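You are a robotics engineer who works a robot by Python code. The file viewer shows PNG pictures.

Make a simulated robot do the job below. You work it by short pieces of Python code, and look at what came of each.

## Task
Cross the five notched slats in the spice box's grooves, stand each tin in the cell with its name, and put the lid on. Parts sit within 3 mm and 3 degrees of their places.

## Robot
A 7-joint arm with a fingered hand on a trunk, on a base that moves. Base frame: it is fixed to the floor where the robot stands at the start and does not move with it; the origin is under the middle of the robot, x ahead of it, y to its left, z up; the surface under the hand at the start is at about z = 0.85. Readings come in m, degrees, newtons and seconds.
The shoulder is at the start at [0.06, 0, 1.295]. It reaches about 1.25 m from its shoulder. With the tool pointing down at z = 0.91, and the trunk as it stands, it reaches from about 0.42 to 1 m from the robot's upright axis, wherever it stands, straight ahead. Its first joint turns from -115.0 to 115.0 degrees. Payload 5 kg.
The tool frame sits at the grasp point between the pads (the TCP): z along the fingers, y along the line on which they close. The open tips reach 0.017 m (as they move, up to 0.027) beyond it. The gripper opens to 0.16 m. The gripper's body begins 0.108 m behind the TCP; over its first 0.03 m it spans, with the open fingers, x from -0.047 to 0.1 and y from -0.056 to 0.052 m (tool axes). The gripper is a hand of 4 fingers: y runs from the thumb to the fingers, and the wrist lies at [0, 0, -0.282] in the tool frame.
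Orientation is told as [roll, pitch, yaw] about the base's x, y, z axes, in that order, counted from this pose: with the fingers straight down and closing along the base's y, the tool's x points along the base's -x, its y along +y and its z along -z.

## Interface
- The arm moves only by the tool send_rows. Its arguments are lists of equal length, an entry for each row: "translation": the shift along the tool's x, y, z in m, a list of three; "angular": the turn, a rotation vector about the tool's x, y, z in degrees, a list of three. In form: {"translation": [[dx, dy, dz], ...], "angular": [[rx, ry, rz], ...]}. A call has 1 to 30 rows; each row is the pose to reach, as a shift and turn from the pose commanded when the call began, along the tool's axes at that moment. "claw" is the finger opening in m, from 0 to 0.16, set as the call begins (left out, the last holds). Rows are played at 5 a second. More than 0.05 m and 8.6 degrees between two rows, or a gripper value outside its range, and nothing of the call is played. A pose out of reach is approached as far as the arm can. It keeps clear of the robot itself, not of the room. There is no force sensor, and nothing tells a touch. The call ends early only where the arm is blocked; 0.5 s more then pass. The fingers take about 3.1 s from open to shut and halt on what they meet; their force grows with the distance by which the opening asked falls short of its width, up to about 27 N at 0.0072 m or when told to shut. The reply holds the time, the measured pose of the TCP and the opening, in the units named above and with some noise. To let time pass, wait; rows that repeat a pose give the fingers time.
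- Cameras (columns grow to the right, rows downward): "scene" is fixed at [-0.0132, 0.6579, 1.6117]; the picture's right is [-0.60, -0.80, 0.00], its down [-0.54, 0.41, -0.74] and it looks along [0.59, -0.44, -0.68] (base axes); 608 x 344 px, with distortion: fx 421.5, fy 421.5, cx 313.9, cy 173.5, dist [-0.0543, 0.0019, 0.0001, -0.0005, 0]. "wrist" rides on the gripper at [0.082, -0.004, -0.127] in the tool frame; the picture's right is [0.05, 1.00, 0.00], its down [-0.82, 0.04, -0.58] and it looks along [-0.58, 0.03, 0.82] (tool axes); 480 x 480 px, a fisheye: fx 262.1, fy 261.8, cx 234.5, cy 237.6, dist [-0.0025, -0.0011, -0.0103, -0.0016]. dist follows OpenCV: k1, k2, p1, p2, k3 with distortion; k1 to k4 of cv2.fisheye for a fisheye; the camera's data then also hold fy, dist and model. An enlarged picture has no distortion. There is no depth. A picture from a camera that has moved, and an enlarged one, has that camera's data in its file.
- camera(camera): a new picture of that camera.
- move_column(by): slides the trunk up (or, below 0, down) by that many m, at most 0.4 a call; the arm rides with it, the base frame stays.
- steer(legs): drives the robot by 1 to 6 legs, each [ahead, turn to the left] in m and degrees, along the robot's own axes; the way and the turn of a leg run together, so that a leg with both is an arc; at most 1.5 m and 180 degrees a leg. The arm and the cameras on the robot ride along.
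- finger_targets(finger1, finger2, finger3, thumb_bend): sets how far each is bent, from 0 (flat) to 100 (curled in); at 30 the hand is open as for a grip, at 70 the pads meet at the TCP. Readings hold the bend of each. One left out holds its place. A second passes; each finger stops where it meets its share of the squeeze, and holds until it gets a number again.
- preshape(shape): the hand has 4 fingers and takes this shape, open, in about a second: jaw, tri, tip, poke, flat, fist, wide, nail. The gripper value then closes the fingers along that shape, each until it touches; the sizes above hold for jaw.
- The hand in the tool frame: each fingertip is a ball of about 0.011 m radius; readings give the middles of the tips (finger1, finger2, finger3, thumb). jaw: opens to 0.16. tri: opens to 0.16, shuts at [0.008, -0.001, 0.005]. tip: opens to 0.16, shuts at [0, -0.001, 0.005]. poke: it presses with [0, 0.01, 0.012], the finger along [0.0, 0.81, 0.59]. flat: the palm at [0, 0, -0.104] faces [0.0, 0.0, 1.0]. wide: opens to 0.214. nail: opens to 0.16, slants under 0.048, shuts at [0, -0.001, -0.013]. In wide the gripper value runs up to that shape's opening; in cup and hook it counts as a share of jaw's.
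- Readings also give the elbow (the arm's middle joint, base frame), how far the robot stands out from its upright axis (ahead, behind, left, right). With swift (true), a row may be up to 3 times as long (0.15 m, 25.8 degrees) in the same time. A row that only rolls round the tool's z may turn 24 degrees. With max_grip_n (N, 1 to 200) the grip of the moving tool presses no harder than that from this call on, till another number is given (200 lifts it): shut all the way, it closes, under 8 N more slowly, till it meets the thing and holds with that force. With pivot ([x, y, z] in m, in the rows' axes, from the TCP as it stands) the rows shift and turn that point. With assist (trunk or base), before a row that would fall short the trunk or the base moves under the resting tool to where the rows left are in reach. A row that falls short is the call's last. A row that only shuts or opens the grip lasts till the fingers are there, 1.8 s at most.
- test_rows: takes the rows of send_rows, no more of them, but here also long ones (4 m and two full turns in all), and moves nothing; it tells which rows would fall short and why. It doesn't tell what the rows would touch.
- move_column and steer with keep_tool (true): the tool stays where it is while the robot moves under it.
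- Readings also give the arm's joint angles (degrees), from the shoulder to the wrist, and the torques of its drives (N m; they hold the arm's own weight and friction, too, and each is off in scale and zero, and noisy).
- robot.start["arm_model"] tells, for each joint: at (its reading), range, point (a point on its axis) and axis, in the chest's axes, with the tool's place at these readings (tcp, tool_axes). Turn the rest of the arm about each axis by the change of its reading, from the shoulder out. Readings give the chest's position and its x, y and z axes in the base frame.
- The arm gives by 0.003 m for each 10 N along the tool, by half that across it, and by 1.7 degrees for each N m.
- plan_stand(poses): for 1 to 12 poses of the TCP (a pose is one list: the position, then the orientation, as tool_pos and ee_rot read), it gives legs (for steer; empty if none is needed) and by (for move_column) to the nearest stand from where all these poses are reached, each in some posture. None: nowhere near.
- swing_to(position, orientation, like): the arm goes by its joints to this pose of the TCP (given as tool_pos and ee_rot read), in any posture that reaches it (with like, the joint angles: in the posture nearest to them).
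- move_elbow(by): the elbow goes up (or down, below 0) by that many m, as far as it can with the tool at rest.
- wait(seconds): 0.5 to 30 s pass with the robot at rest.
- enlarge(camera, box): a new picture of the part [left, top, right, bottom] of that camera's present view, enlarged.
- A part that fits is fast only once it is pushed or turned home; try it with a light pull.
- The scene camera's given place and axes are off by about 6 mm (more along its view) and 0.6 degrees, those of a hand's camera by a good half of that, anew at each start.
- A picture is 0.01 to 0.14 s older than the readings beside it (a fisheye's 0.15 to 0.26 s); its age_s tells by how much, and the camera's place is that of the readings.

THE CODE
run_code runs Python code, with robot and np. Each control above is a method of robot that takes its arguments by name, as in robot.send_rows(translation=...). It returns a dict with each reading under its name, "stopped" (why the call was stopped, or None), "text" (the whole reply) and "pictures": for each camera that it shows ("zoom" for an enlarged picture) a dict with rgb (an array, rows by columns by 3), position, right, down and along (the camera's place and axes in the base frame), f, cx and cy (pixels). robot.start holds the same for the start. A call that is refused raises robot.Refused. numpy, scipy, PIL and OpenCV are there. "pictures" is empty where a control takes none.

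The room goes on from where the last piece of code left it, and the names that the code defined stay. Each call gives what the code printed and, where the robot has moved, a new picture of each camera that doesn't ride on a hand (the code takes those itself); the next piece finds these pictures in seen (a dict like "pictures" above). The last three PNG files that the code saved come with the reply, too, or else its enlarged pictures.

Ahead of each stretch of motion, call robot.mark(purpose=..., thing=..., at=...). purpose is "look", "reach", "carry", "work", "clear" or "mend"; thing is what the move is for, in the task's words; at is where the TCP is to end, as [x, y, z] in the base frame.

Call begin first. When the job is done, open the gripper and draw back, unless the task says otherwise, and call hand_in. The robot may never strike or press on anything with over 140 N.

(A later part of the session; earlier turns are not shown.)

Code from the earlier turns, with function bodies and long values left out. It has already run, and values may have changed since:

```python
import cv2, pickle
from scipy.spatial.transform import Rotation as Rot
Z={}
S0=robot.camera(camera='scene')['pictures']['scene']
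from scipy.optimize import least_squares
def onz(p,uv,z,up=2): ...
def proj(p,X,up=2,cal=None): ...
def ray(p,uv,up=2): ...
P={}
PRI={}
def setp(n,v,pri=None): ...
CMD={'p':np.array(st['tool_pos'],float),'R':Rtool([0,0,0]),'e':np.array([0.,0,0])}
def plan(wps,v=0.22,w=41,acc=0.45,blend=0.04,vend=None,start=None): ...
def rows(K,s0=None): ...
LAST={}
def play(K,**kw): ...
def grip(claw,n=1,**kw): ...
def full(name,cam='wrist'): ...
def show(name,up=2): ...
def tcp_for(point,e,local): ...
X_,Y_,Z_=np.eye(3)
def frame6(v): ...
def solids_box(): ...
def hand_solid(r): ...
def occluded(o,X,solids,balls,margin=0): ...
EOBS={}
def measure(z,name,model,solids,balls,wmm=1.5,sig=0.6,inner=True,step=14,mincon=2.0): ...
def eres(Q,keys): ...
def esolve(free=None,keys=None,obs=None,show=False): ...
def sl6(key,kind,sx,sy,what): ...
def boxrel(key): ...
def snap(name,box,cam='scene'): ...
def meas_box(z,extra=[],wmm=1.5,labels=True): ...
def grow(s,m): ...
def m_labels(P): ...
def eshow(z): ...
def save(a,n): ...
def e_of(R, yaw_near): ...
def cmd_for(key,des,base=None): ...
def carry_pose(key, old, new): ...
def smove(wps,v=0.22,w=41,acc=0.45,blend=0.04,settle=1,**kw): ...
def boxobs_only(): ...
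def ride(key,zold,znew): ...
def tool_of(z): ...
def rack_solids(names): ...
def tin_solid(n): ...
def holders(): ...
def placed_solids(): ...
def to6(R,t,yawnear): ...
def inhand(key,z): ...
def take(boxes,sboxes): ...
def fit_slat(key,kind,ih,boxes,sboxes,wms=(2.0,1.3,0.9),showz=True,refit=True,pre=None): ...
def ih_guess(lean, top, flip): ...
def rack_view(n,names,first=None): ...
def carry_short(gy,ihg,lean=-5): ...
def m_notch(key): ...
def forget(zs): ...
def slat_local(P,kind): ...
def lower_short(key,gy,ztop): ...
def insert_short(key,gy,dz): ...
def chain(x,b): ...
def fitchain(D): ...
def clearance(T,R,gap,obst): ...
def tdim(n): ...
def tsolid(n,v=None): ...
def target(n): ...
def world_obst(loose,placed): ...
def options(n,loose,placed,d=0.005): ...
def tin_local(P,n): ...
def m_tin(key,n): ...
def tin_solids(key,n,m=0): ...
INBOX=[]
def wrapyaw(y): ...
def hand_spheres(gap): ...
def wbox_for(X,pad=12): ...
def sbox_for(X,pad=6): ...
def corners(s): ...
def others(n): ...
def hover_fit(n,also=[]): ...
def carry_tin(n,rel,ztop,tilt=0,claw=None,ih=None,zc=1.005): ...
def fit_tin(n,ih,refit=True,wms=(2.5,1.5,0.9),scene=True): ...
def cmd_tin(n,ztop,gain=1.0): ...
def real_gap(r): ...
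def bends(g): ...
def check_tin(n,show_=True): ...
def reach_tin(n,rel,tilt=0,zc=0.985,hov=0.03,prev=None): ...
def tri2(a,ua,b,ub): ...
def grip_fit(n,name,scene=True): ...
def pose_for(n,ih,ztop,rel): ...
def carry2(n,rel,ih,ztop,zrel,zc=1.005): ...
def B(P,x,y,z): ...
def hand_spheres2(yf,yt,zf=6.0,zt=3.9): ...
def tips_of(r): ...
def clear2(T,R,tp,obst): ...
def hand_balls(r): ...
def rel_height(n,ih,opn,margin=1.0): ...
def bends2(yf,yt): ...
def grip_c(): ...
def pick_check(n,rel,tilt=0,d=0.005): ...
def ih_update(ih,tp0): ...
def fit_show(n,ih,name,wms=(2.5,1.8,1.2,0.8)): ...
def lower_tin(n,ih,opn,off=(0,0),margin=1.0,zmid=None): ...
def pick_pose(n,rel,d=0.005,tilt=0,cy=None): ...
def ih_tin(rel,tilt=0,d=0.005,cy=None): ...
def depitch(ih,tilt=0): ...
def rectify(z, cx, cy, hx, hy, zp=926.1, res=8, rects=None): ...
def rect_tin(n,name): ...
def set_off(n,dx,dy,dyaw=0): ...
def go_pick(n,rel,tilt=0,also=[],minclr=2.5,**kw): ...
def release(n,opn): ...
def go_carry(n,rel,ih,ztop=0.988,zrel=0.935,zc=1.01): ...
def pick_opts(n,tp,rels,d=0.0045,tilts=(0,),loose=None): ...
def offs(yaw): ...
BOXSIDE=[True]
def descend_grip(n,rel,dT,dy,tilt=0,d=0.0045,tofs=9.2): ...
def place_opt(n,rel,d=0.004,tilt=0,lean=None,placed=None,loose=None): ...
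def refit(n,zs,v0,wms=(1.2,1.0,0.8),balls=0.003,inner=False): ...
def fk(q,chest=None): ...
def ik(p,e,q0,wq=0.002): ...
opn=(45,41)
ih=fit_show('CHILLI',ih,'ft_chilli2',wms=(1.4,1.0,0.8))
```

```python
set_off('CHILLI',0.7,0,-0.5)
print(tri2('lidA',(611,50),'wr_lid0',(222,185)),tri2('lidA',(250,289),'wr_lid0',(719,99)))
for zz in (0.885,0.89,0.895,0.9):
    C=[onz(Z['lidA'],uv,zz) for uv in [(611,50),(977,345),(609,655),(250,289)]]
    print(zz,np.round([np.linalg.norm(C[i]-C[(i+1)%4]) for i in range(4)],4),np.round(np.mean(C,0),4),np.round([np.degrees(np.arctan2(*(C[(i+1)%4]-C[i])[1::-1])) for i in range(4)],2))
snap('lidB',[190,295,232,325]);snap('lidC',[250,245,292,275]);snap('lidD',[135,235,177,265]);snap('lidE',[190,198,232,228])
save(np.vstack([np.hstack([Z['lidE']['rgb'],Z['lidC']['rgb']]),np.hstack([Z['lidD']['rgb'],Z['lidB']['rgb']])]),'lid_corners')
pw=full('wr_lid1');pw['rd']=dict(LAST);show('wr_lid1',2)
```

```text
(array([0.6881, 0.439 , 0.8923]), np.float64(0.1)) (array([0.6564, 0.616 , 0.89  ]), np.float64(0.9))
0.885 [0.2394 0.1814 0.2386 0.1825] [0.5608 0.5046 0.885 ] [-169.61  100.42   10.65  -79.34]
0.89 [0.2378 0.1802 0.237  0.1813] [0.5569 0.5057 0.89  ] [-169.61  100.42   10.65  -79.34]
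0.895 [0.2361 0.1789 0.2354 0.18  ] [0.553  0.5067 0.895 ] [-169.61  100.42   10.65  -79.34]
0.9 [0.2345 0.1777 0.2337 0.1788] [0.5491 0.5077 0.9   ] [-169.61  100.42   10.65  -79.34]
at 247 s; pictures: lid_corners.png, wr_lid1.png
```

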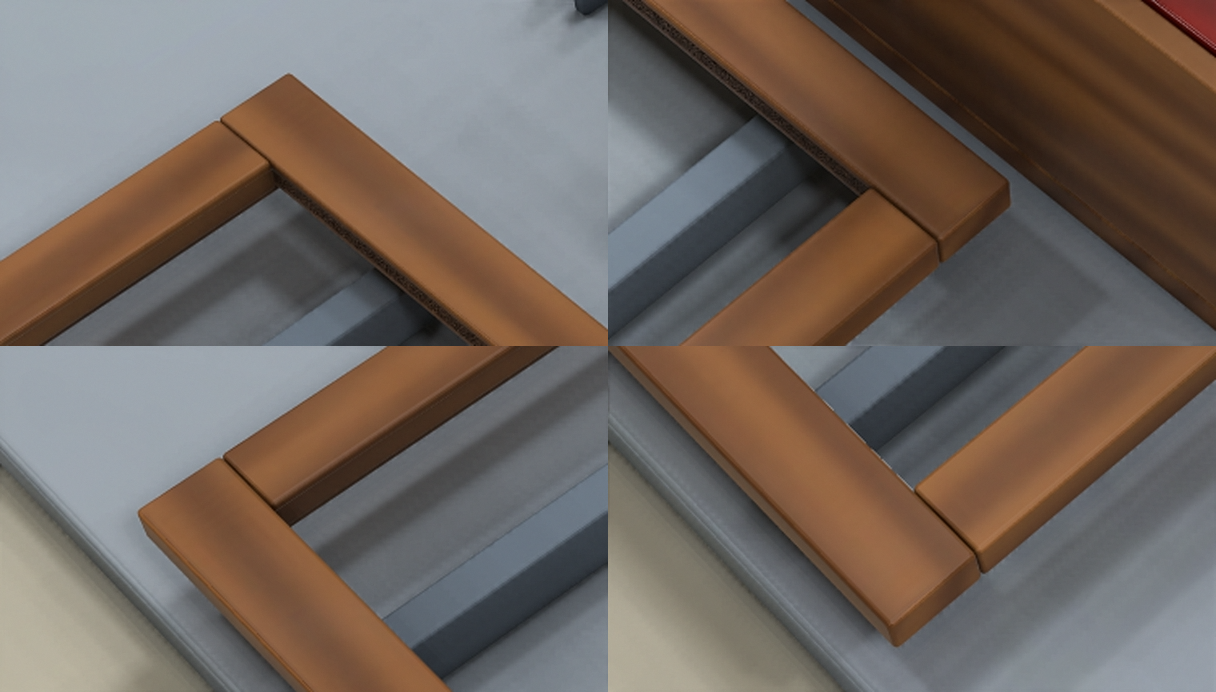

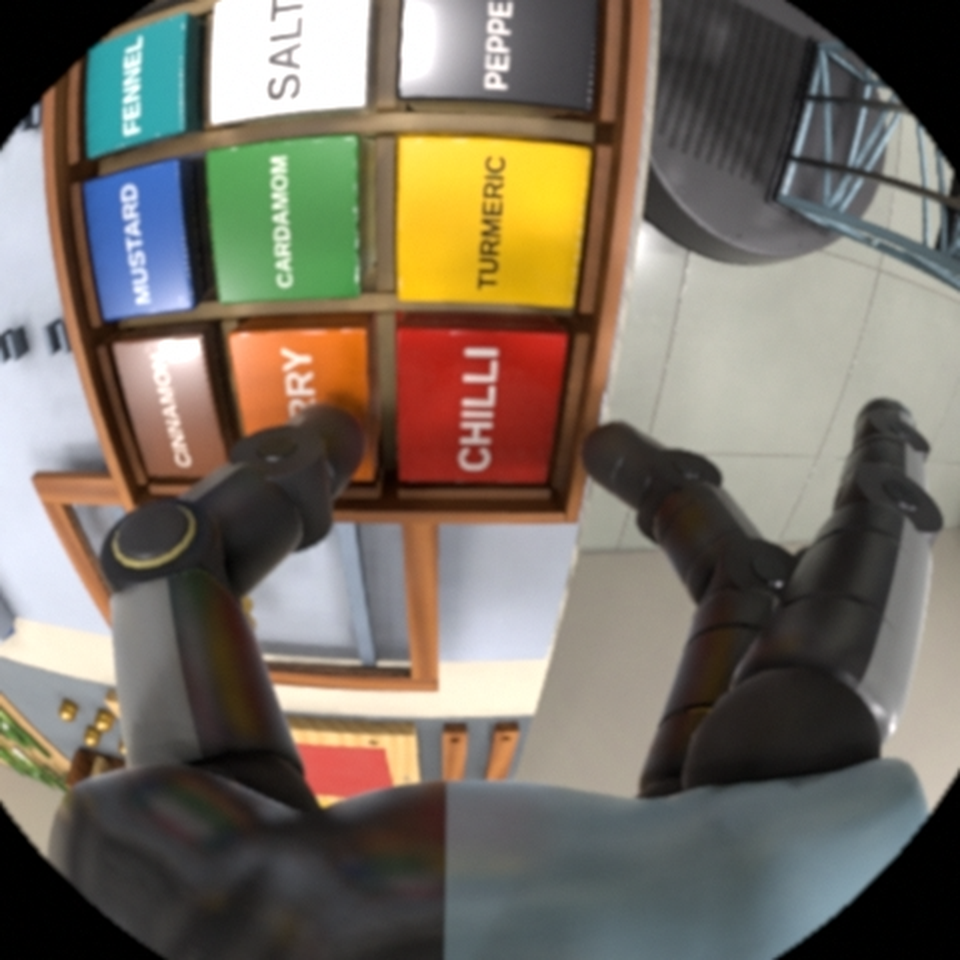

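```python
a=snap('lidK2',[196,238,220,262]);a2=snap('lidF',[215,212,250,240]);a3=snap('lidG',[160,218,195,246])
save(np.vstack([np.hstack([a['rgb'],a2['rgb']]),np.hstack([a3['rgb'],a3['rgb']*0])]),'lid_det')
```

```text
at 247 s; pictures: lid_det.png
```

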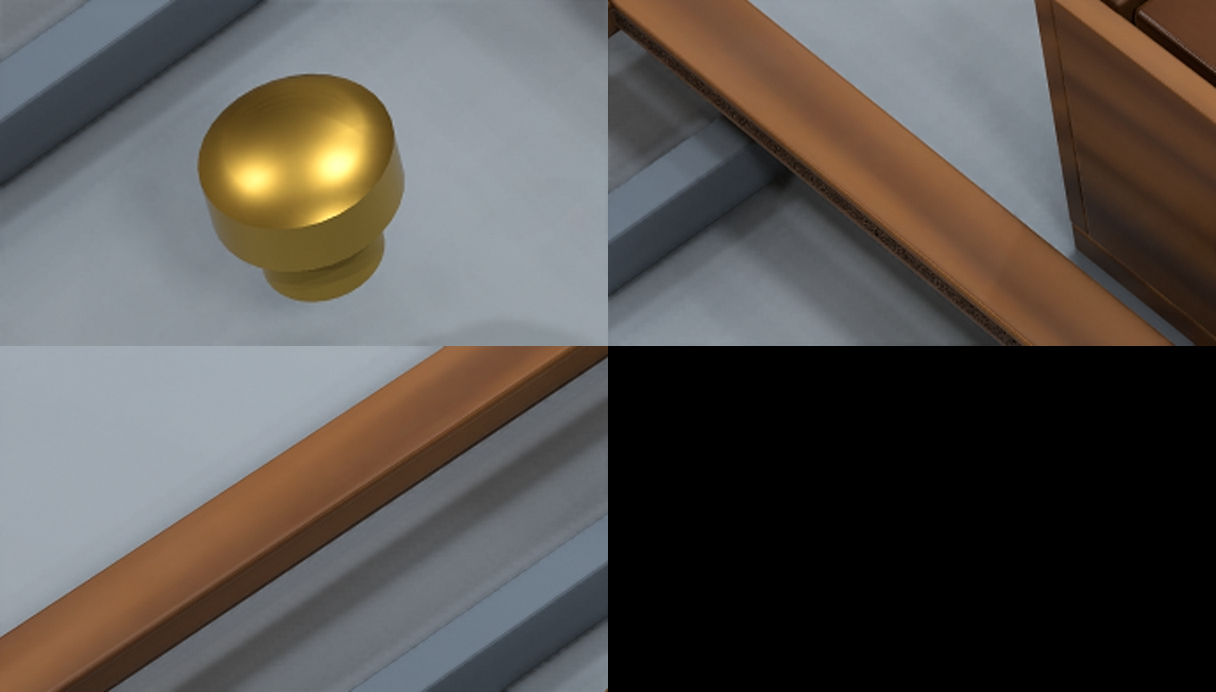

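```python
setp('LID',[0.5569,0.5057,0.890,0,0,np.radians(100.5)],[.005,.005,.003,.0005,.0005,.05])
setp('ld',[0.1816,0.2377,0.008,0.018],[.0005,.0005,.004,.004])
def lid_local(P):
    W,L,T,b=P['ld'];E=[];N=[]
    for s in(-1,1):
        for z,nz in((0,Z_),(-T,-Z_)):
            E+=[[[s*W/2,-L/2,z],[s*W/2,L/2,z]],[[-W/2,s*L/2,z],[W/2,s*L/2,z]],[[s*(W/2-b),-L/2+b,z],[s*(W/2-b),L/2-b,z]],[[-W/2+b,s*(L/2-b),z],[W/2-b,s*(L/2-b),z]]]
            N+=[[nz,s*X_],[nz,s*Y_],[nz,-s*X_],[nz,-s*Y_]]
    return np.array(E),np.array(N)
def m_lid(key):
    def f(P):
        R,t=frame6(P[key]);E,N=lid_local(P);return E@R.T+t,N@R.T
    return f
def lid_solids(key,m=0):
    R,t=frame6(P[key]);W,L,T,b=P['ld'];S=[]
    for s in(-1,1): S+=[(R,t+R@[s*(W-b)/2,0,-T/2],np.array([b/2,L/2,T/2])+m),(R,t+R@[0,s*(L-b)/2,-T/2],np.array([W/2,b/2,T/2])+m)]
    return S
zs=['lidA','lidB','lidC','lidD','lidE','lidF','lidG','wr_lid0']
for wm in (2.5,1.5,1.0,0.7):
    for z in zs: measure(z,'LID',m_lid('LID'),lid_solids('LID')+solids_box(),[],wm,inner=False,step=12,mincon=3)
    esolve(['LID','ld'],[k for k in EOBS if k[1]=='LID'],[])
print(P['LID'],np.degrees(P['LID'][5]),P['ld'])
for k in EOBS:
    if k[1]=='LID': rr=eres(P,[k])*EOBS[k][3];print(k[0],len(rr),np.round(np.median(np.abs(rr)),2),end='; ')
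save(cv2.resize(np.vstack([np.hstack([eshow('lidE'),eshow('lidC')]),np.hstack([eshow('lidD'),eshow('lidB')])]),None,fx=0.6,fy=0.6,interpolation=cv2.INTER_AREA),'lid_fit')
# knob circles
def circ_fit(z,pts,x0,up=2):
    def f(x):
        return [np.linalg.norm(onz(Z[z],uv,x[0],up)[:2]-P['LID'][:2])-x[1] for uv in pts]
    s=least_squares(f,x0,x_scale=0.001);return np.round(s.x*1000,1),np.round(s.fun*1000,2)
print('head top',circ_fit('lidK2',[(198,163),(320,73),(394,135),(290,228),(230,215),(370,195),(240,100)],[0.92,0.013],1))
print('head bottom',circ_fit('lidK2',[(300,272),(404,180),(215,230),(250,262),(370,245)],[0.91,0.013],1))
print('stem base',circ_fit('lidK2',[(315,302),(263,270),(385,245),(285,296),(360,287)],[0.89,0.008],1))
```

```text
[ 0.5305  0.5128  0.925  -0.0001 -0.0003  1.7506] 100.3000335645295 [0.1729 0.2258 0.0081 0.0163]
lidA 142 0.31; lidB 92 0.78; lidC 82 0.53; lidD 88 0.4; lidE 110 0.36; lidF 87 0.55; lidG 91 0.42; wr_lid0 9 2.44; head top (array([945.8,  13.3]), array([ 0.09,  0.29, -0.05, -0.14, -0.29,  0.39, -0.3 ]))
head bottom (array([865.2,  51. ]), array([-6.84,  6.05,  7.45, -1.17, -5.48]))
stem base (array([866.9,  40.5]), array([-4.1 ,  5.51,  3.22, -0.81, -3.82]))
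at 247 s; pictures: lid_fit.png
```

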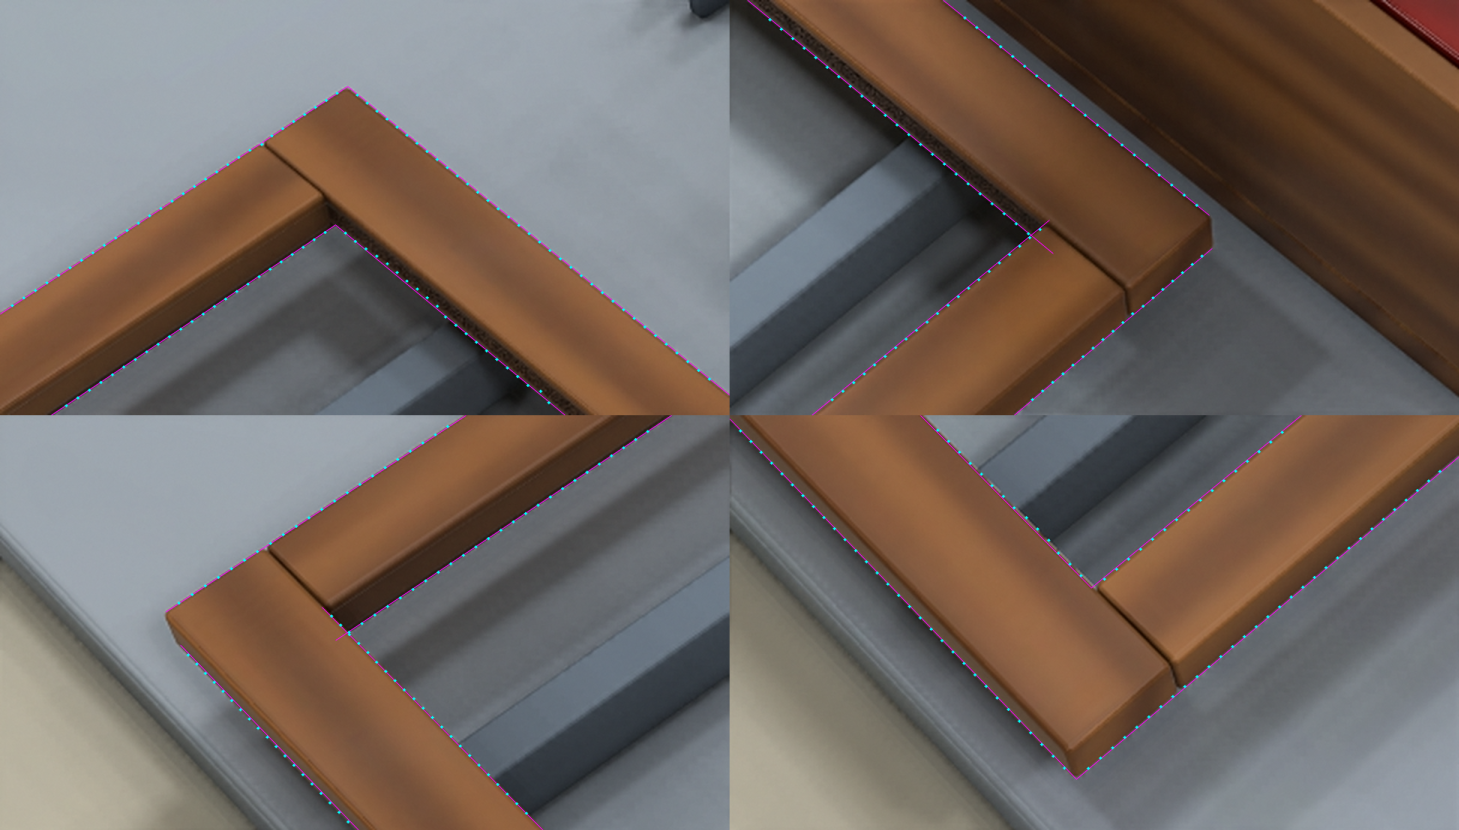

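```python
setp('LID',[0.5577,0.5055,0.889,0,0,np.radians(100.3)],[.005,.005,.003,.0005,.0005,.05])
setp('ld',[0.1816,0.2377,0.0085,0.0172],[1e-6,1e-6,.004,.004])
for wm in (1.5,1.0,0.7):
    for z in zs[:-1]: measure(z,'LID',m_lid('LID'),lid_solids('LID')+solids_box(),[],wm,inner=False,step=12,mincon=3)
    esolve(['LID','ld'],[k for k in EOBS if k[1]=='LID' and k[0]!='wr_lid0'],[])
print(P['LID'],np.degrees(P['LID'][5]),P['ld'])
E=m_lid('LID')(P)[0]
ims=[]
for z in ('wr_lid0','wr_lid1'):
    im=cv2.resize(Z[z]['rgb'],None,fx=3,fy=3,interpolation=cv2.INTER_CUBIC).copy()
    for a_,b_ in E[[0,1,2,3,8,9,10,11]]: cv2.polylines(im,[np.round(proj(Z[z],np.linspace(a_,b_,30),3)*16).astype(np.int32)],False,(255,0,255),1,cv2.LINE_AA,4)
    ims.append(im)
save(np.vstack([ims[0][:320,200:1200],ims[1][660:1080,:1000]]),'lid_wr')
def circ_fit(z,pts,x0,up=2,r=None):
    def f(x):
        return [np.linalg.norm(onz(Z[z],uv,x[0],up)[:2]-P['LID'][:2])-(r or x[1]) for uv in pts]
    s=least_squares(f,x0,x_scale=0.001);return np.round(s.x*1000,1),np.round(s.fun*1000,2)
print('head top',circ_fit('lidK2',[(198,163),(320,73),(394,135),(290,228),(230,215),(370,195),(240,100)],[0.911,0.014],1))
print('head bottom',circ_fit('lidK2',[(300,272),(404,180),(215,230),(250,262),(370,245)],[0.902,0.014],1))
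print('stem base',circ_fit('lidK2',[(315,302),(263,270),(385,245),(285,296),(360,287)],[0.887,0.008],1))
forget(zs)
```

```text
[0.5581 0.5054 0.8897 0.0019 0.0002 1.7499] 100.26227958959112 [0.1816 0.2377 0.0086 0.0171]
head top (array([911.4,  14. ]), array([ 0.08,  0.32, -0.03, -0.15, -0.32,  0.42, -0.32]))
head bottom (array([901.1,  13.8]), array([ 0.07, -0.04,  0.11, -0.25,  0.11]))
stem base (array([887.2,   8.9]), array([-0.02,  0.03, -0.04, -0.  ,  0.03]))
at 247 s; pictures: lid_wr.png
```

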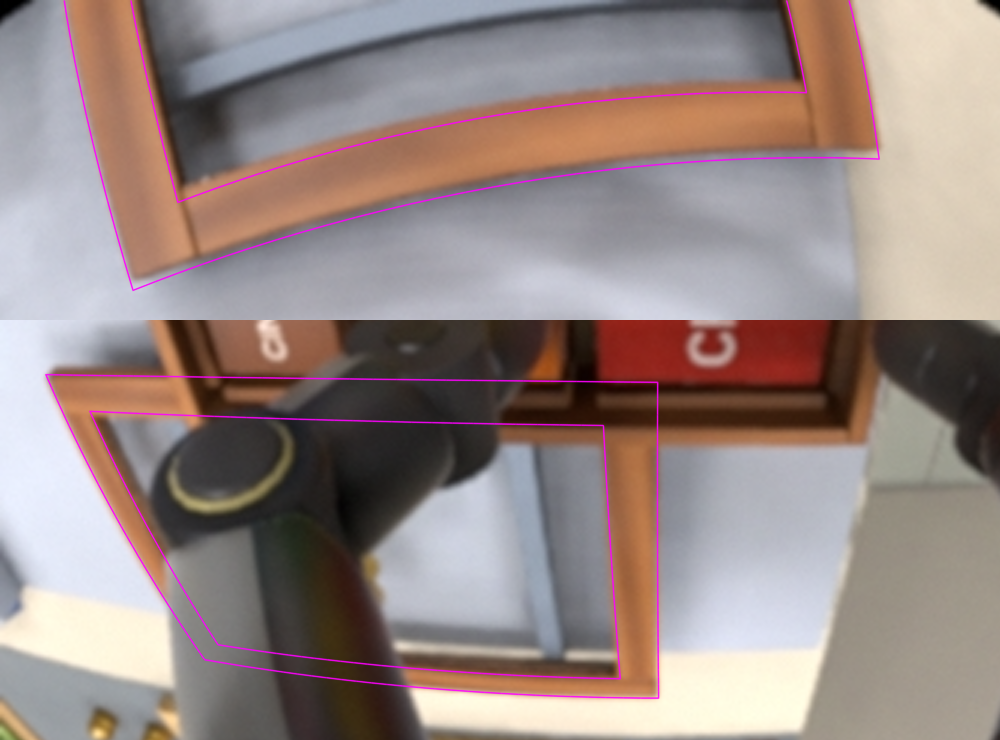

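```python
p_=Z['lidK']
A1=onz(p_,(0,503),0.8633);A2=onz(p_,(718,0),0.8633);nr_=np.cross(A2-A1,[0,0,1]);nr_/=np.linalg.norm(nr_)
for uv in [(0,418),(598,0),(300,210)]:
    o_,d_=ray(p_,uv,2);print(o_+((A1-o_)@nr_/(d_@nr_))*d_)
BOXSIDE[0]=True
LYAW=float(np.degrees(P['LID'][5]))
knob=np.r_[P['LID'][:2]-[0.001,0],0.9065]
eL=np.array([-2.0,0,LYAW]);desL=tcp_for(knob,eL,[0.0004,0.0,0.005]);print(desL)
hL=desL+[0,0,0.04]-offs(0)
p0=CMD['p'].copy();e0=CMD['e'].copy()
K=plan([([p0[0],p0[1],0.99],e0),([hL[0],hL[1],0.99],eL),(hL,eL)],v=0.22,w=42,acc=0.35,blend=[(0.02,0.03),(0.03,0.99-hL[2]-0.002)]);K=np.vstack([K,K[-1:],K[-1:]])
print(np.round(K,3));print(robot.test_rows(**rows(K))['text'])
```

```text
[0.614  0.5586 0.876 ]
[0.6286 0.4769 0.8765]
[0.6212 0.5187 0.876 ]
[0.5572 0.5058 0.9115]
[[  0.456   0.336   0.962  -2.808  -0.266  99.991]
 [  0.458   0.338   0.98   -2.797  -0.262  99.995]
 [  0.472   0.362   0.99   -2.681  -0.224 100.033]
 [  0.493   0.397   0.99   -2.514  -0.169 100.09 ]
 [  0.514   0.433   0.99   -2.344  -0.113 100.147]
 [  0.533   0.466   0.99   -2.184  -0.061 100.2  ]
 [  0.549   0.491   0.987  -2.061  -0.02  100.242]
 [  0.555   0.502   0.97   -2.008  -0.003 100.26 ]
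 [  0.556   0.504   0.957  -2.     -0.    100.262]
 [  0.556   0.504   0.952  -2.      0.    100.262]
 [  0.556   0.504   0.952  -2.      0.    100.262]
 [  0.556   0.504   0.952  -2.      0.    100.262]]
every row is in reach
fingertips at the last pose, as now bent (base frame): [[0.439, 0.454, 0.972], [0.513, 0.497, 0.947], [0.429, 0.513, 0.972], [0.6, 0.513, 0.946]]
at 247 s; pictures: scene
```

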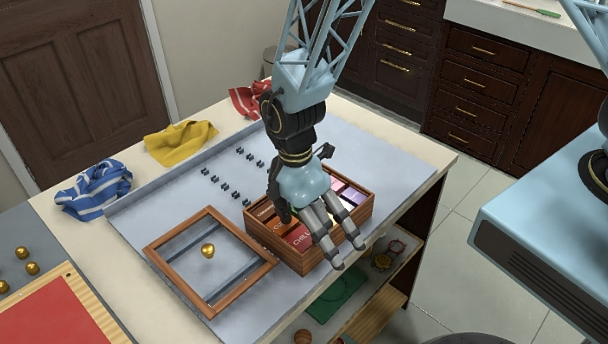

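```python
robot.mark(purpose='reach',thing='lid',at=[float(x) for x in desL])
r=play(K,claw=0.046,max_grip_n=20);print(r['shape'],real_gap(r),r['elbow'])
pw=full('wr_lid2');pw['rd']=dict(LAST);show('wr_lid2',2)
snap('boxB',[240,155,380,260]);save(rectify('boxB',0,0,95,123,res=5),'rc_boxB')
```

```text
t 249.9 stopped None pos [0.558, 0.5048, 0.9512] err mm [ 1.8  0.8 -0.8] rot err [-0.2  -0.1   0.06] gap 0.0454
  bend [1.0, 59.0, 1.0, 59.0] tips [[29.3, 124.7, -14.5], [0.1, 33.3, 5.9], [-30.4, 125.4, -14.7], [0.6, -36.3, 4.2]] q [-65.2, 54.7, -29.5, 93.7, -142.2, -44.0, 7.0] tq [1.44, -43.18, -5.53, -9.69, -0.19, 0.32, 0.1]
tip 0.047599999999999996 [0.2588, 0.3817, 1.554]
at 250 s; pictures: scene, wr_lid2.png, rc_boxB.png
```

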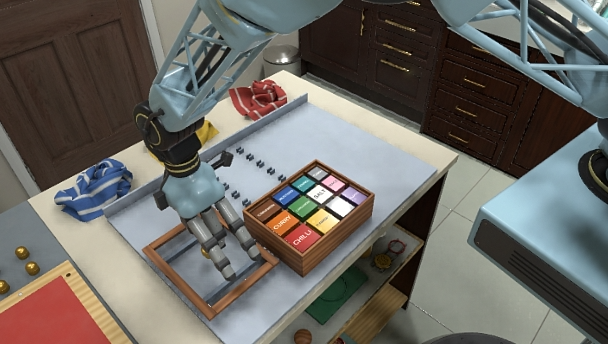

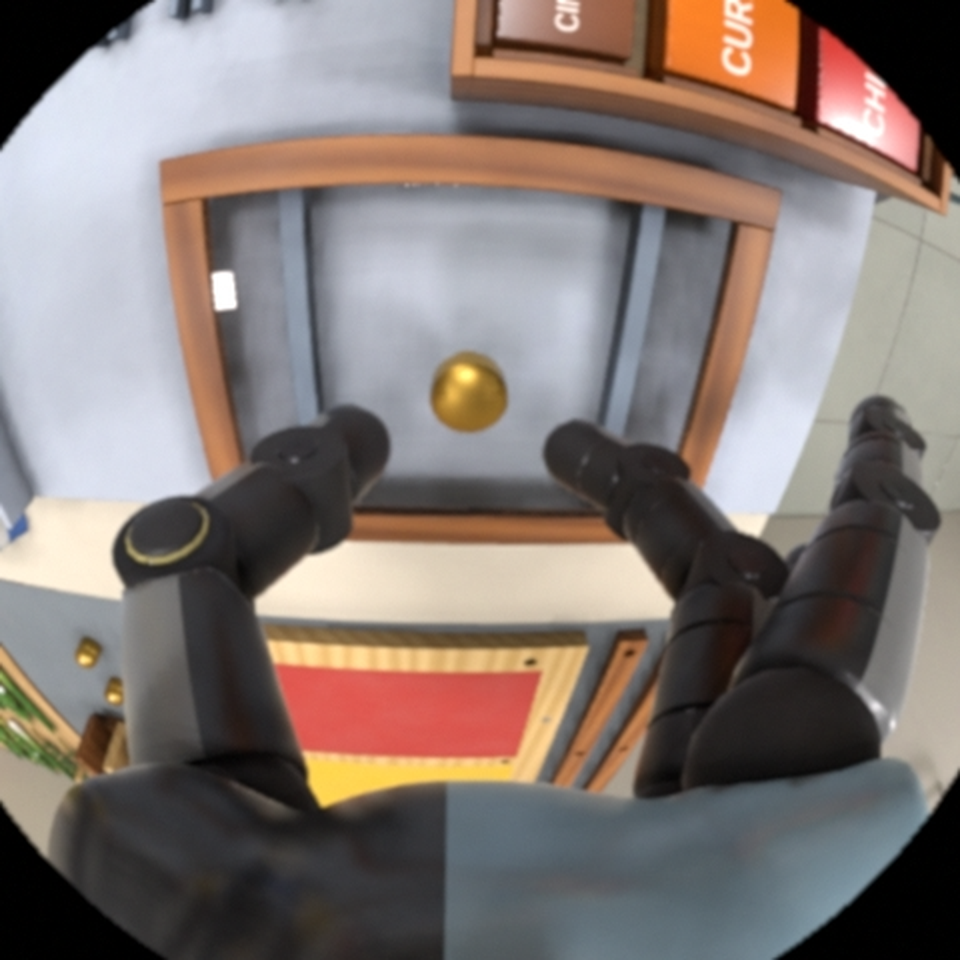

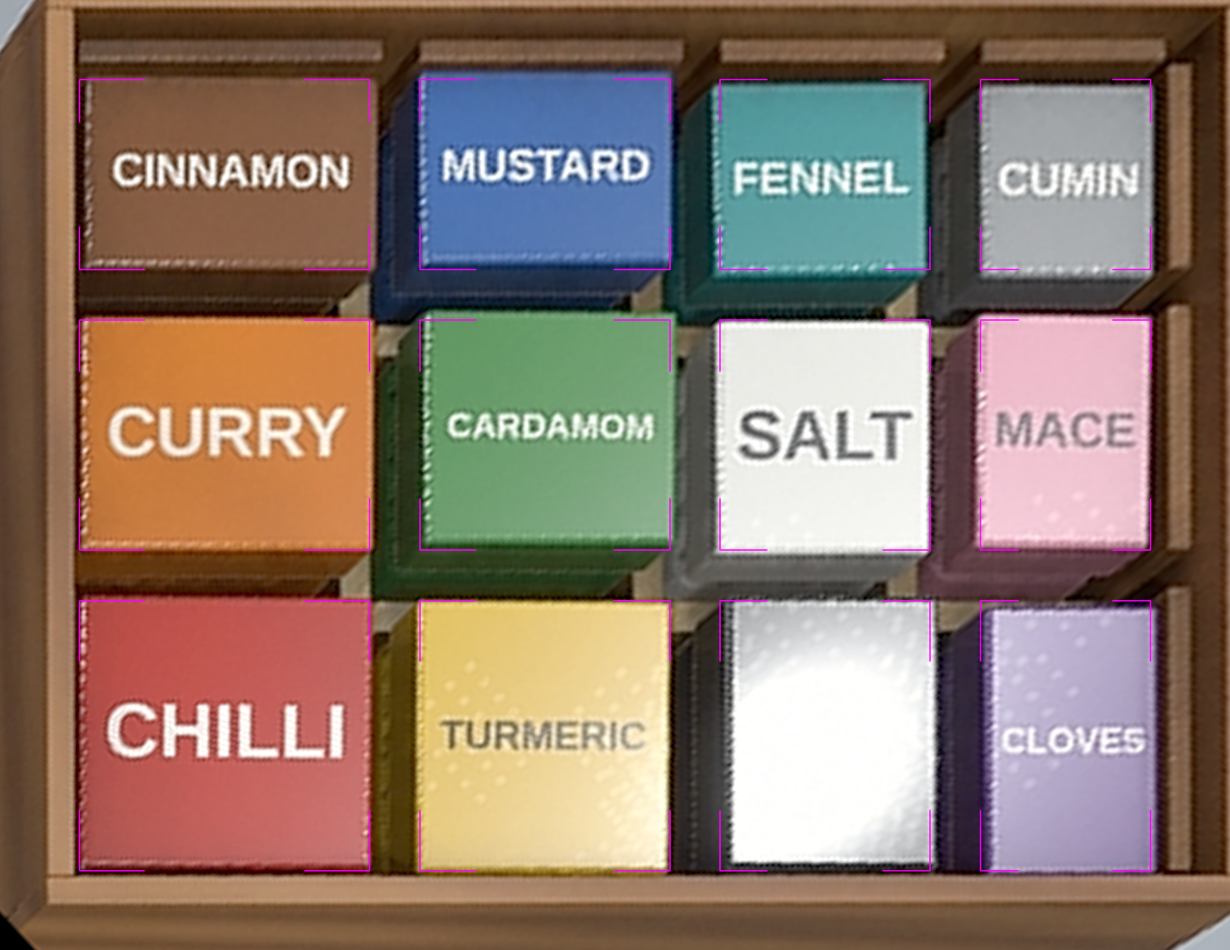

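```python
LBX=[[70,55,200,185],[170,55,300,150],[280,70,410,190],[80,140,200,260],[290,150,400,270],[165,220,325,290],[205,165,265,225]]
ws,hs,v=take(LBX+[[215,0,340,90],[330,0,479,120]],[])
szs=['lidA','lidB','lidC','lidD','lidE','lidF','lidG']
tins=[s for m in INBOX for s in tin_solids('T'+m,m,0.001)]
PRI['ld']=(P['ld'].copy(),np.array([.002,.002,.003,.003]));PRI['LID']=(P['LID'].copy(),np.array([.005,.005,.005,.001,.001,.05]))
for wm in (3,2,1.2,0.8):
    for z in szs: measure(z,'LID',m_lid('LID'),lid_solids('LID')+solids_box(),[],wm*0.7,inner=False,step=12,mincon=3)
    for z in ws[:6]: measure(z,'LID',m_lid('LID'),lid_solids('LID')+solids_box(),hand_balls(LAST),wm,inner=False,step=12,mincon=3)
    for z in ws[7:]: meas_box(z,tins,wm,labels=False)
    esolve(['LID','ld',v],[k for k in EOBS if k[0] in ws+szs],[])
print(P['LID'],np.degrees(P['LID'][5]),P['ld'],P[v]*1000)
for k in EOBS:
    if k[0] in ws+szs: rr=eres(P,[k])*EOBS[k][3];print(k[0],k[1],len(rr),np.round(np.median(np.abs(rr)),2),end='; ')
T,R=tool_of(ws[0]);print('\ntool-cmd',(T-CMD['p'])*1000,Rot.from_matrix(R@CMD['R'].T).as_rotvec(degrees=True))
print('head top',circ_fit('lidK2',[(198,163),(320,73),(394,135),(290,228),(230,215),(370,195),(240,100)],[0.911,0.014],1))
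print('head bottom',circ_fit('lidK2',[(300,272),(404,180),(215,230),(250,262),(370,245)],[0.902,0.014],1))
def draw_knob(z,im,up=2,key='LID'):
    R_,t_=frame6(P[key]);a=np.linspace(0,2*np.pi,60)
    for h,r_ in((0.0217,0.014),(0.0114,0.0139),(-0.0025,0.0089)):
        cv2.polylines(im,[np.round(proj(Z[z],t_+np.c_[r_*np.cos(a),r_*np.sin(a),a*0+h]@R_.T,up)*16).astype(np.int32)],False,(0,255,0),1,cv2.LINE_AA,4)
    return im
ims=[cv2.resize(eshow(z),(480,480),interpolation=cv2.INTER_AREA) for z in (ws[0],ws[2],ws[7],ws[3],ws[5])]+[cv2.resize(draw_knob(ws[6],eshow(ws[6])),(480,480),interpolation=cv2.INTER_AREA)]
save(np.vstack([np.hstack(ims[:3]),np.hstack(ims[3:])]),'lid_fit2');forget(ws+szs)
```

```text
[0.5565 0.5059 0.8913 0.002  0.0008 1.7497] 100.25222438160615 [0.1814 0.2374 0.0079 0.0174] [ 0.8775 -0.7938  0.2702 -0.3214  4.9704  0.823 ]
lidA LID 142 0.29; lidB LID 92 0.62; lidC LID 82 0.27; lidD LID 88 0.75; lidE LID 110 0.65; lidF LID 87 0.17; lidG LID 91 0.86; w102_0 LID 91 0.58; w102_1 LID 78 0.9; w102_2 LID 94 0.35; w102_3 LID 62 0.45; w102_4 LID 63 0.59; w102_5 LID 59 0.42; w102_7 box 57 0.7; w102_8 box 56 0.75; 
tool-cmd [ 2.2949  2.2865 -0.7092] [0.123  0.5044 0.0021]
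head top (array([913.3,  13.9]), array([ 0.06,  0.33,  0.  , -0.15, -0.34,  0.43, -0.33]))
head bottom (array([903. ,  13.8]), array([ 0.06, -0.  ,  0.09, -0.27,  0.13]))
at 250 s; pictures: lid_fit2.png
```

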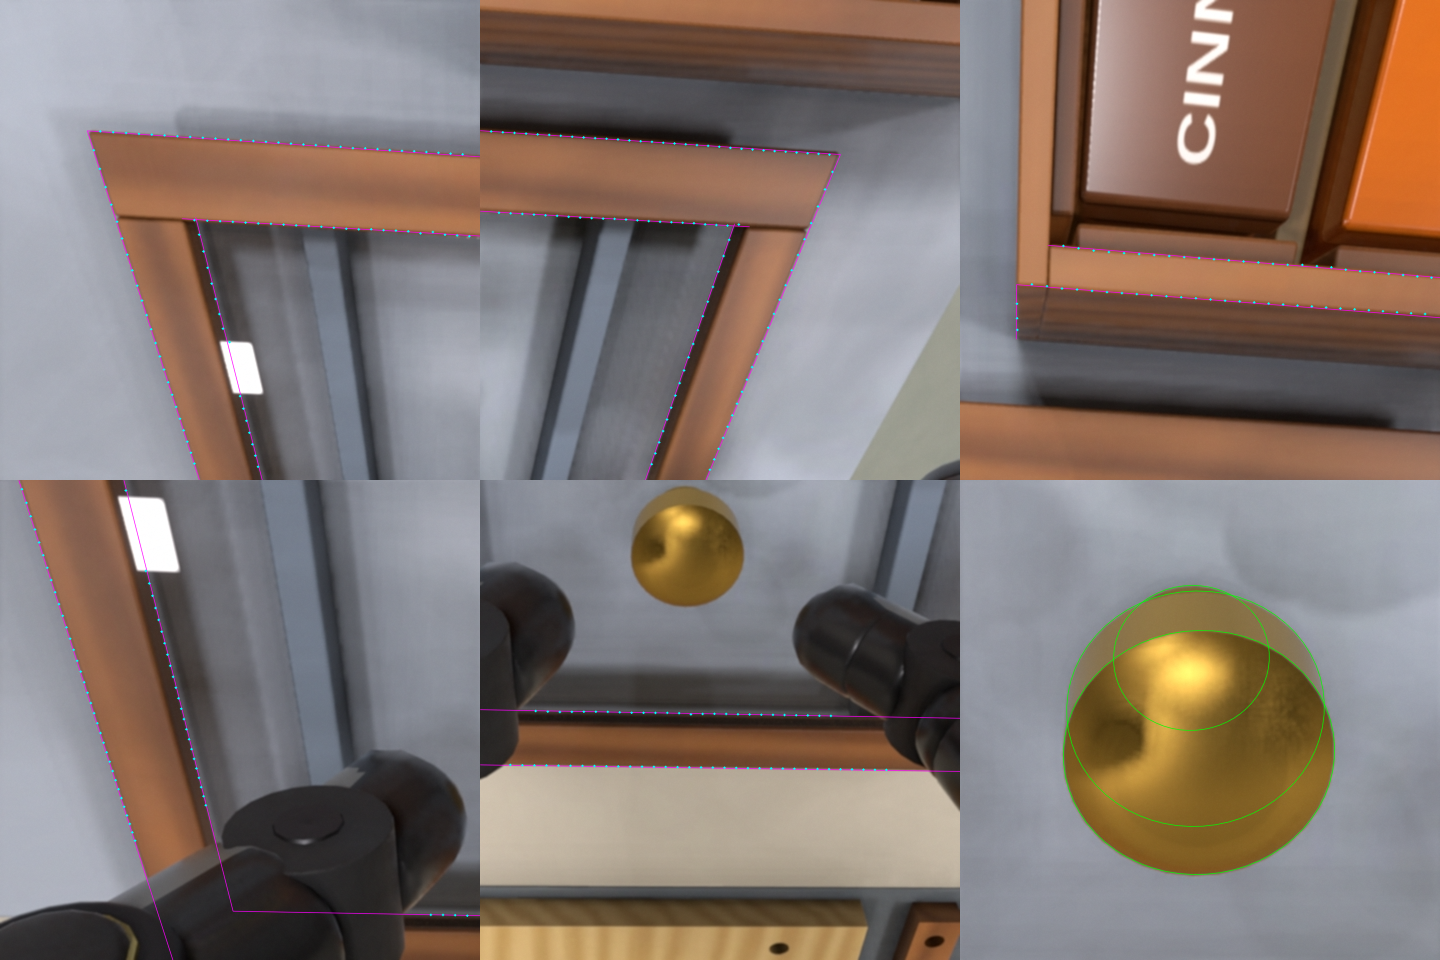

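```python
dT=T-CMD['p'];LID0=P['LID'].copy()
knob=np.r_[P['LID'][:2],0.9078];desL=tcp_for(knob,eL,[0.0004,0.0002,0.005])
p1=desL-dT*[0.9,0.9,1.0];print(p1)
r=smove([(p1+[0,0,0.02],eL),(p1,eL)],v=0.07,w=20,blend=0.01,settle=0)
r=grip(0.018,1,max_grip_n=20);print(real_gap(r))
pw=full('wr_lid3');pw['rd']=dict(LAST)
a=snap('kn1',[170,170,300,300],'wrist');b=snap('kn2',[180,215,245,275])
save(np.hstack([cv2.resize(a['rgb'],(692,692),interpolation=cv2.INTER_CUBIC),cv2.resize(b['rgb'],None,fx=2,fy=2,interpolation=cv2.INTER_CUBIC)[:,200:1016]]),'knob_grip')
```

```text
[0.5548 0.5043 0.9135]
t 251.2 stopped None pos [0.556, 0.5053, 0.9125] err mm [ 1.2  1.  -1. ] rot err [-0.3  -0.1   0.06] gap 0.0454
  bend [1.0, 59.0, 1.0, 59.0] tips [[29.3, 124.7, -14.5], [0.1, 33.3, 5.9], [-30.4, 125.4, -14.7], [0.6, -36.3, 4.2]] q [-64.3, 57.8, -28.1, 93.0, -140.5, -41.6, 5.8] tq [1.34, -45.47, -5.33, -9.04, 0.06, 0.22, 0.0]
t 253.5 stopped None pos [0.5555, 0.5057, 0.9121] err mm [ 0.7  1.4 -1.4] rot err [-0.2  -0.1   0.06] gap 0.0258
  bend [21.0, 65.0, 19.0, 63.0] tips [[29.7, 101.7, 1.0], [0.0, 22.1, 4.8], [-30.1, 101.7, 2.0], [-0.3, -24.1, 2.7]] q [-64.3, 57.8, -28.1, 93.0, -140.4, -41.5, 5.8] tq [0.54, -46.16, -7.81, -9.03, -0.2, 0.38, -0.01]
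0.024200000000000006
at 254 s; pictures: scene, knob_grip.png
```

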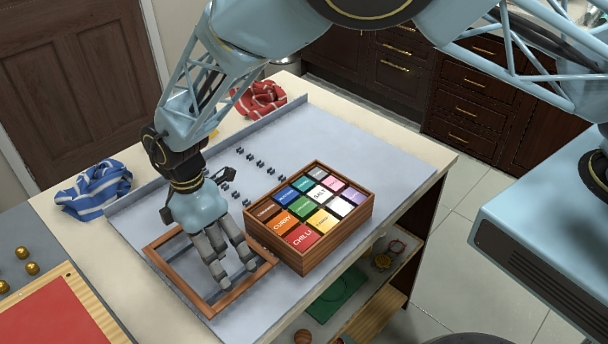

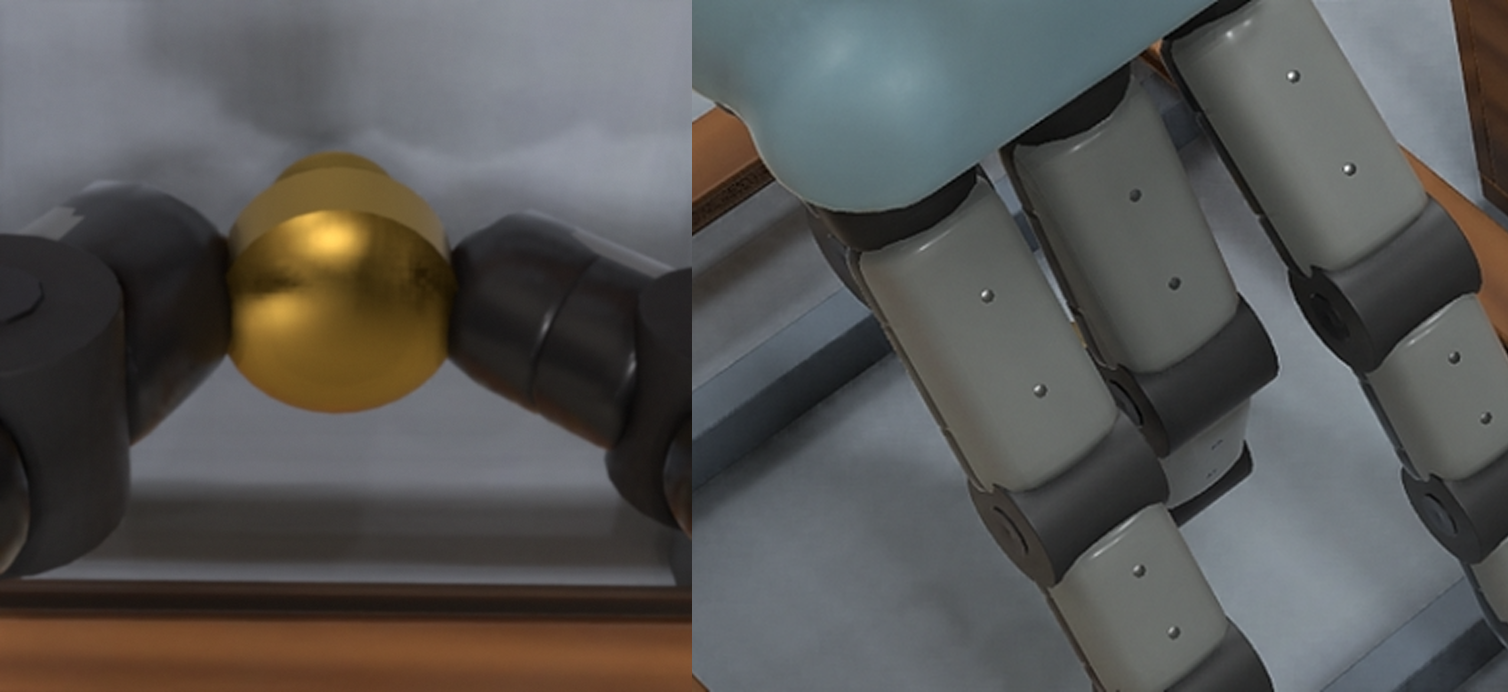

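```python
def fit_lid(ih,name,wms=(3,2,1.2,0.8),box=True,scene=True):
    T=CMD['p']+offs(0);yn=np.radians(CMD['e'][2]);P['LID']=to6(CMD['R']@ih[0],T+CMD['R']@ih[1],yn)
    Wp=dict(robot.camera(camera='wrist')['pictures']['wrist']);R_,t_=frame6(P['LID']);W_,L_=P['ld'][:2]
    def wb(x,y,h=62): q=proj(Wp,t_+R_@[x,y,0],1)[0];q=np.clip(q,h,479-h);return [q[0]-h,q[1]-h,q[0]+h,q[1]+h]
    def sb(x,y): q=proj(S0,t_+R_@[x,y,-0.005],1)[0];q=np.clip(q,[36,21],[571,322]);return [q[0]-35,q[1]-20,q[0]+35,q[1]+20]
    xs=-np.sign((CMD['R']@[-1,0,0])@R_[:,0])  # lid side under the camera
    wbs=[wb(xs*W_/2,-L_/2+0.01),wb(xs*W_/2,0),wb(xs*W_/2,L_/2-0.01),wb(0.01*xs,-L_/2),wb(0.01*xs,L_/2),wb(-xs*W_/2,0,70)]
    sbs=[sb(sx*(W_/2-0.015),sy*(L_/2-0.015)) for sx in(-1,1) for sy in(-1,1)] if scene else []
    ws,hs,v=take(wbs,sbs)
    T,R=tool_of(ws[0]);P['LID']=to6(R@ih[0],T+R@ih[1],yn);PRI['LID']=(P['LID'].copy(),np.array([.005,.005,.005,.08,.08,.08]))
    for wm in wms:
        for z in ws+hs:
            rd=Z[z]['rd'];hsol=hand_solid(rd)[:1] if z in hs else []
            measure(z,'LID',m_lid('LID'),lid_solids('LID')+solids_box()+hsol,hand_balls(rd),wm,inner=False,step=12,mincon=3)
            if box: meas_box(z,tins+lid_solids('LID',0.002),min(wm,1.5),labels=False)
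        esolve(['LID',v],[k for k in EOBS if k[0] in ws+hs],[])
    for k in EOBS:
        if k[0] in ws+hs: rr=eres(P,[k])*EOBS[k][3];print(k[0],k[1],len(rr),np.round(np.median(np.abs(rr)),2),end='; ')
    T,R=tool_of(ws[0]);print('\nview',P[v]*1000,'tool-cmd',(T-CMD['p'])*1000,Rot.from_matrix(R@CMD['R'].T).as_rotvec(degrees=True))
    print('LID',np.round(P['LID'][:3],4),np.degrees(P['LID'][3:]),'boxrel',boxrel('LID'))
    ih=inhand('LID',ws[0]);print('in hand',ih[1]*1000,'up',ih[0][:,2],'x',ih[0][:,0])
    ims=[cv2.resize(eshow(z),(400,400),interpolation=cv2.INTER_AREA) for z in (ws[0],ws[2],ws[3],ws[5])];rows_=[np.hstack(ims)]
    if hs:
        im2=[cv2.resize(eshow(z),(800,455),interpolation=cv2.INTER_AREA) for z in hs];rows_+=[np.hstack(im2[:2]),np.hstack(im2[2:])]
    save(np.vstack(rows_),name);FL.update(ws=ws,hs=hs);forget(ws+hs);return ih
FL={}
Rl,tl=frame6(LID0);Tt=CMD['p']+dT;ihL=(CMD['R'].T@Rl,(tl-Tt)@CMD['R']);print(ihL)
ihL=fit_lid(ihL,'fl0',scene=False)
robot.mark(purpose='carry',thing='lid',at=[float(P['box'][0]),float(P['box'][1]),0.966])
r=smove([(CMD['p']+[0,0,0.03],CMD['e'])],v=0.06,acc=0.15,settle=2);print(real_gap(r))
ihL=fit_lid(ihL,'fl1',wms=(4,3,2,1.2,0.8))
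```

```text
(array([[-1.    , -0.0002, -0.0008],
       [-0.0002,  0.9995,  0.0329],
       [ 0.0008,  0.0329, -0.9995]]), array([ 0.0006, -0.0001,  0.0215]))
w103_0 LID 28 0.27; w103_1 LID 79 0.64; w103_1 box 22 0.08; w103_2 LID 31 0.75; w103_2 box 51 0.27; w103_3 LID 74 0.76; w103_4 LID 58 0.73; w103_5 LID 72 0.95; 
view [ 0.1213  0.6211 -1.5223 -0.1819 -0.4507  1.2054] tool-cmd [ 1.9689  4.3411 -1.2795] [ 0.2216  0.2283 -0.0922]
LID [0.5569 0.508  0.8906] [ -0.2381   0.3124 100.2105] boxrel (array([ 80.2783, 227.1535, 890.6395]), array([-0.2381,  0.3124, 89.9299]))
in hand [ 0.7647 -0.8585 21.5599] up [-0.01    0.0423 -0.9991] x [-1.      0.0003  0.01  ]
t 255.2 stopped None pos [0.5567, 0.5065, 0.9435] err mm [1.9 2.2 0. ] rot err [-0.2  -0.2   0.05] gap 0.0258
  bend [25.0, 65.0, 19.0, 63.0] tips [[30.2, 96.2, 4.1], [0.0, 22.1, 4.8], [-30.1, 101.7, 2.0], [-0.3, -24.1, 2.7]] q [-65.4, 55.4, -29.6, 93.7, -141.4, -43.6, 6.5] tq [-0.27, -45.69, -6.12, -9.38, -0.32, 0.01, -0.15]
0.024200000000000006
w104_0 LID 29 0.69; w104_1 LID 79 0.52; w104_1 box 39 0.49; w104_2 LID 31 0.67; w104_2 box 61 0.88; w104_3 LID 76 0.78; w104_4 LID 57 0.9; w104_5 LID 70 0.82; h104_1 LID 60 0.45; h104_1 box 48 0.96; h104_2 LID 87 0.82; h104_3 LID 85 0.47; 
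view [ 0.1739 -1.5797  0.2195  1.8378  1.6967  0.1203] tool-cmd [2.6144 1.7026 0.1061] [ 0.2951  0.318  -0.086 ]
LID [0.5579 0.5054 0.9218] [  0.0425   0.1662 100.4202] boxrel (array([ 80.8659, 224.5014, 921.7896]), array([ 0.0425,  0.1662, 90.1397]))
in hand [ 0.7394 -1.3189 21.7766] up [-0.009   0.0387 -0.9992] x [-1.      0.0039  0.0091]
at 255 s; pictures: scene, fl0.png, fl1.png
```

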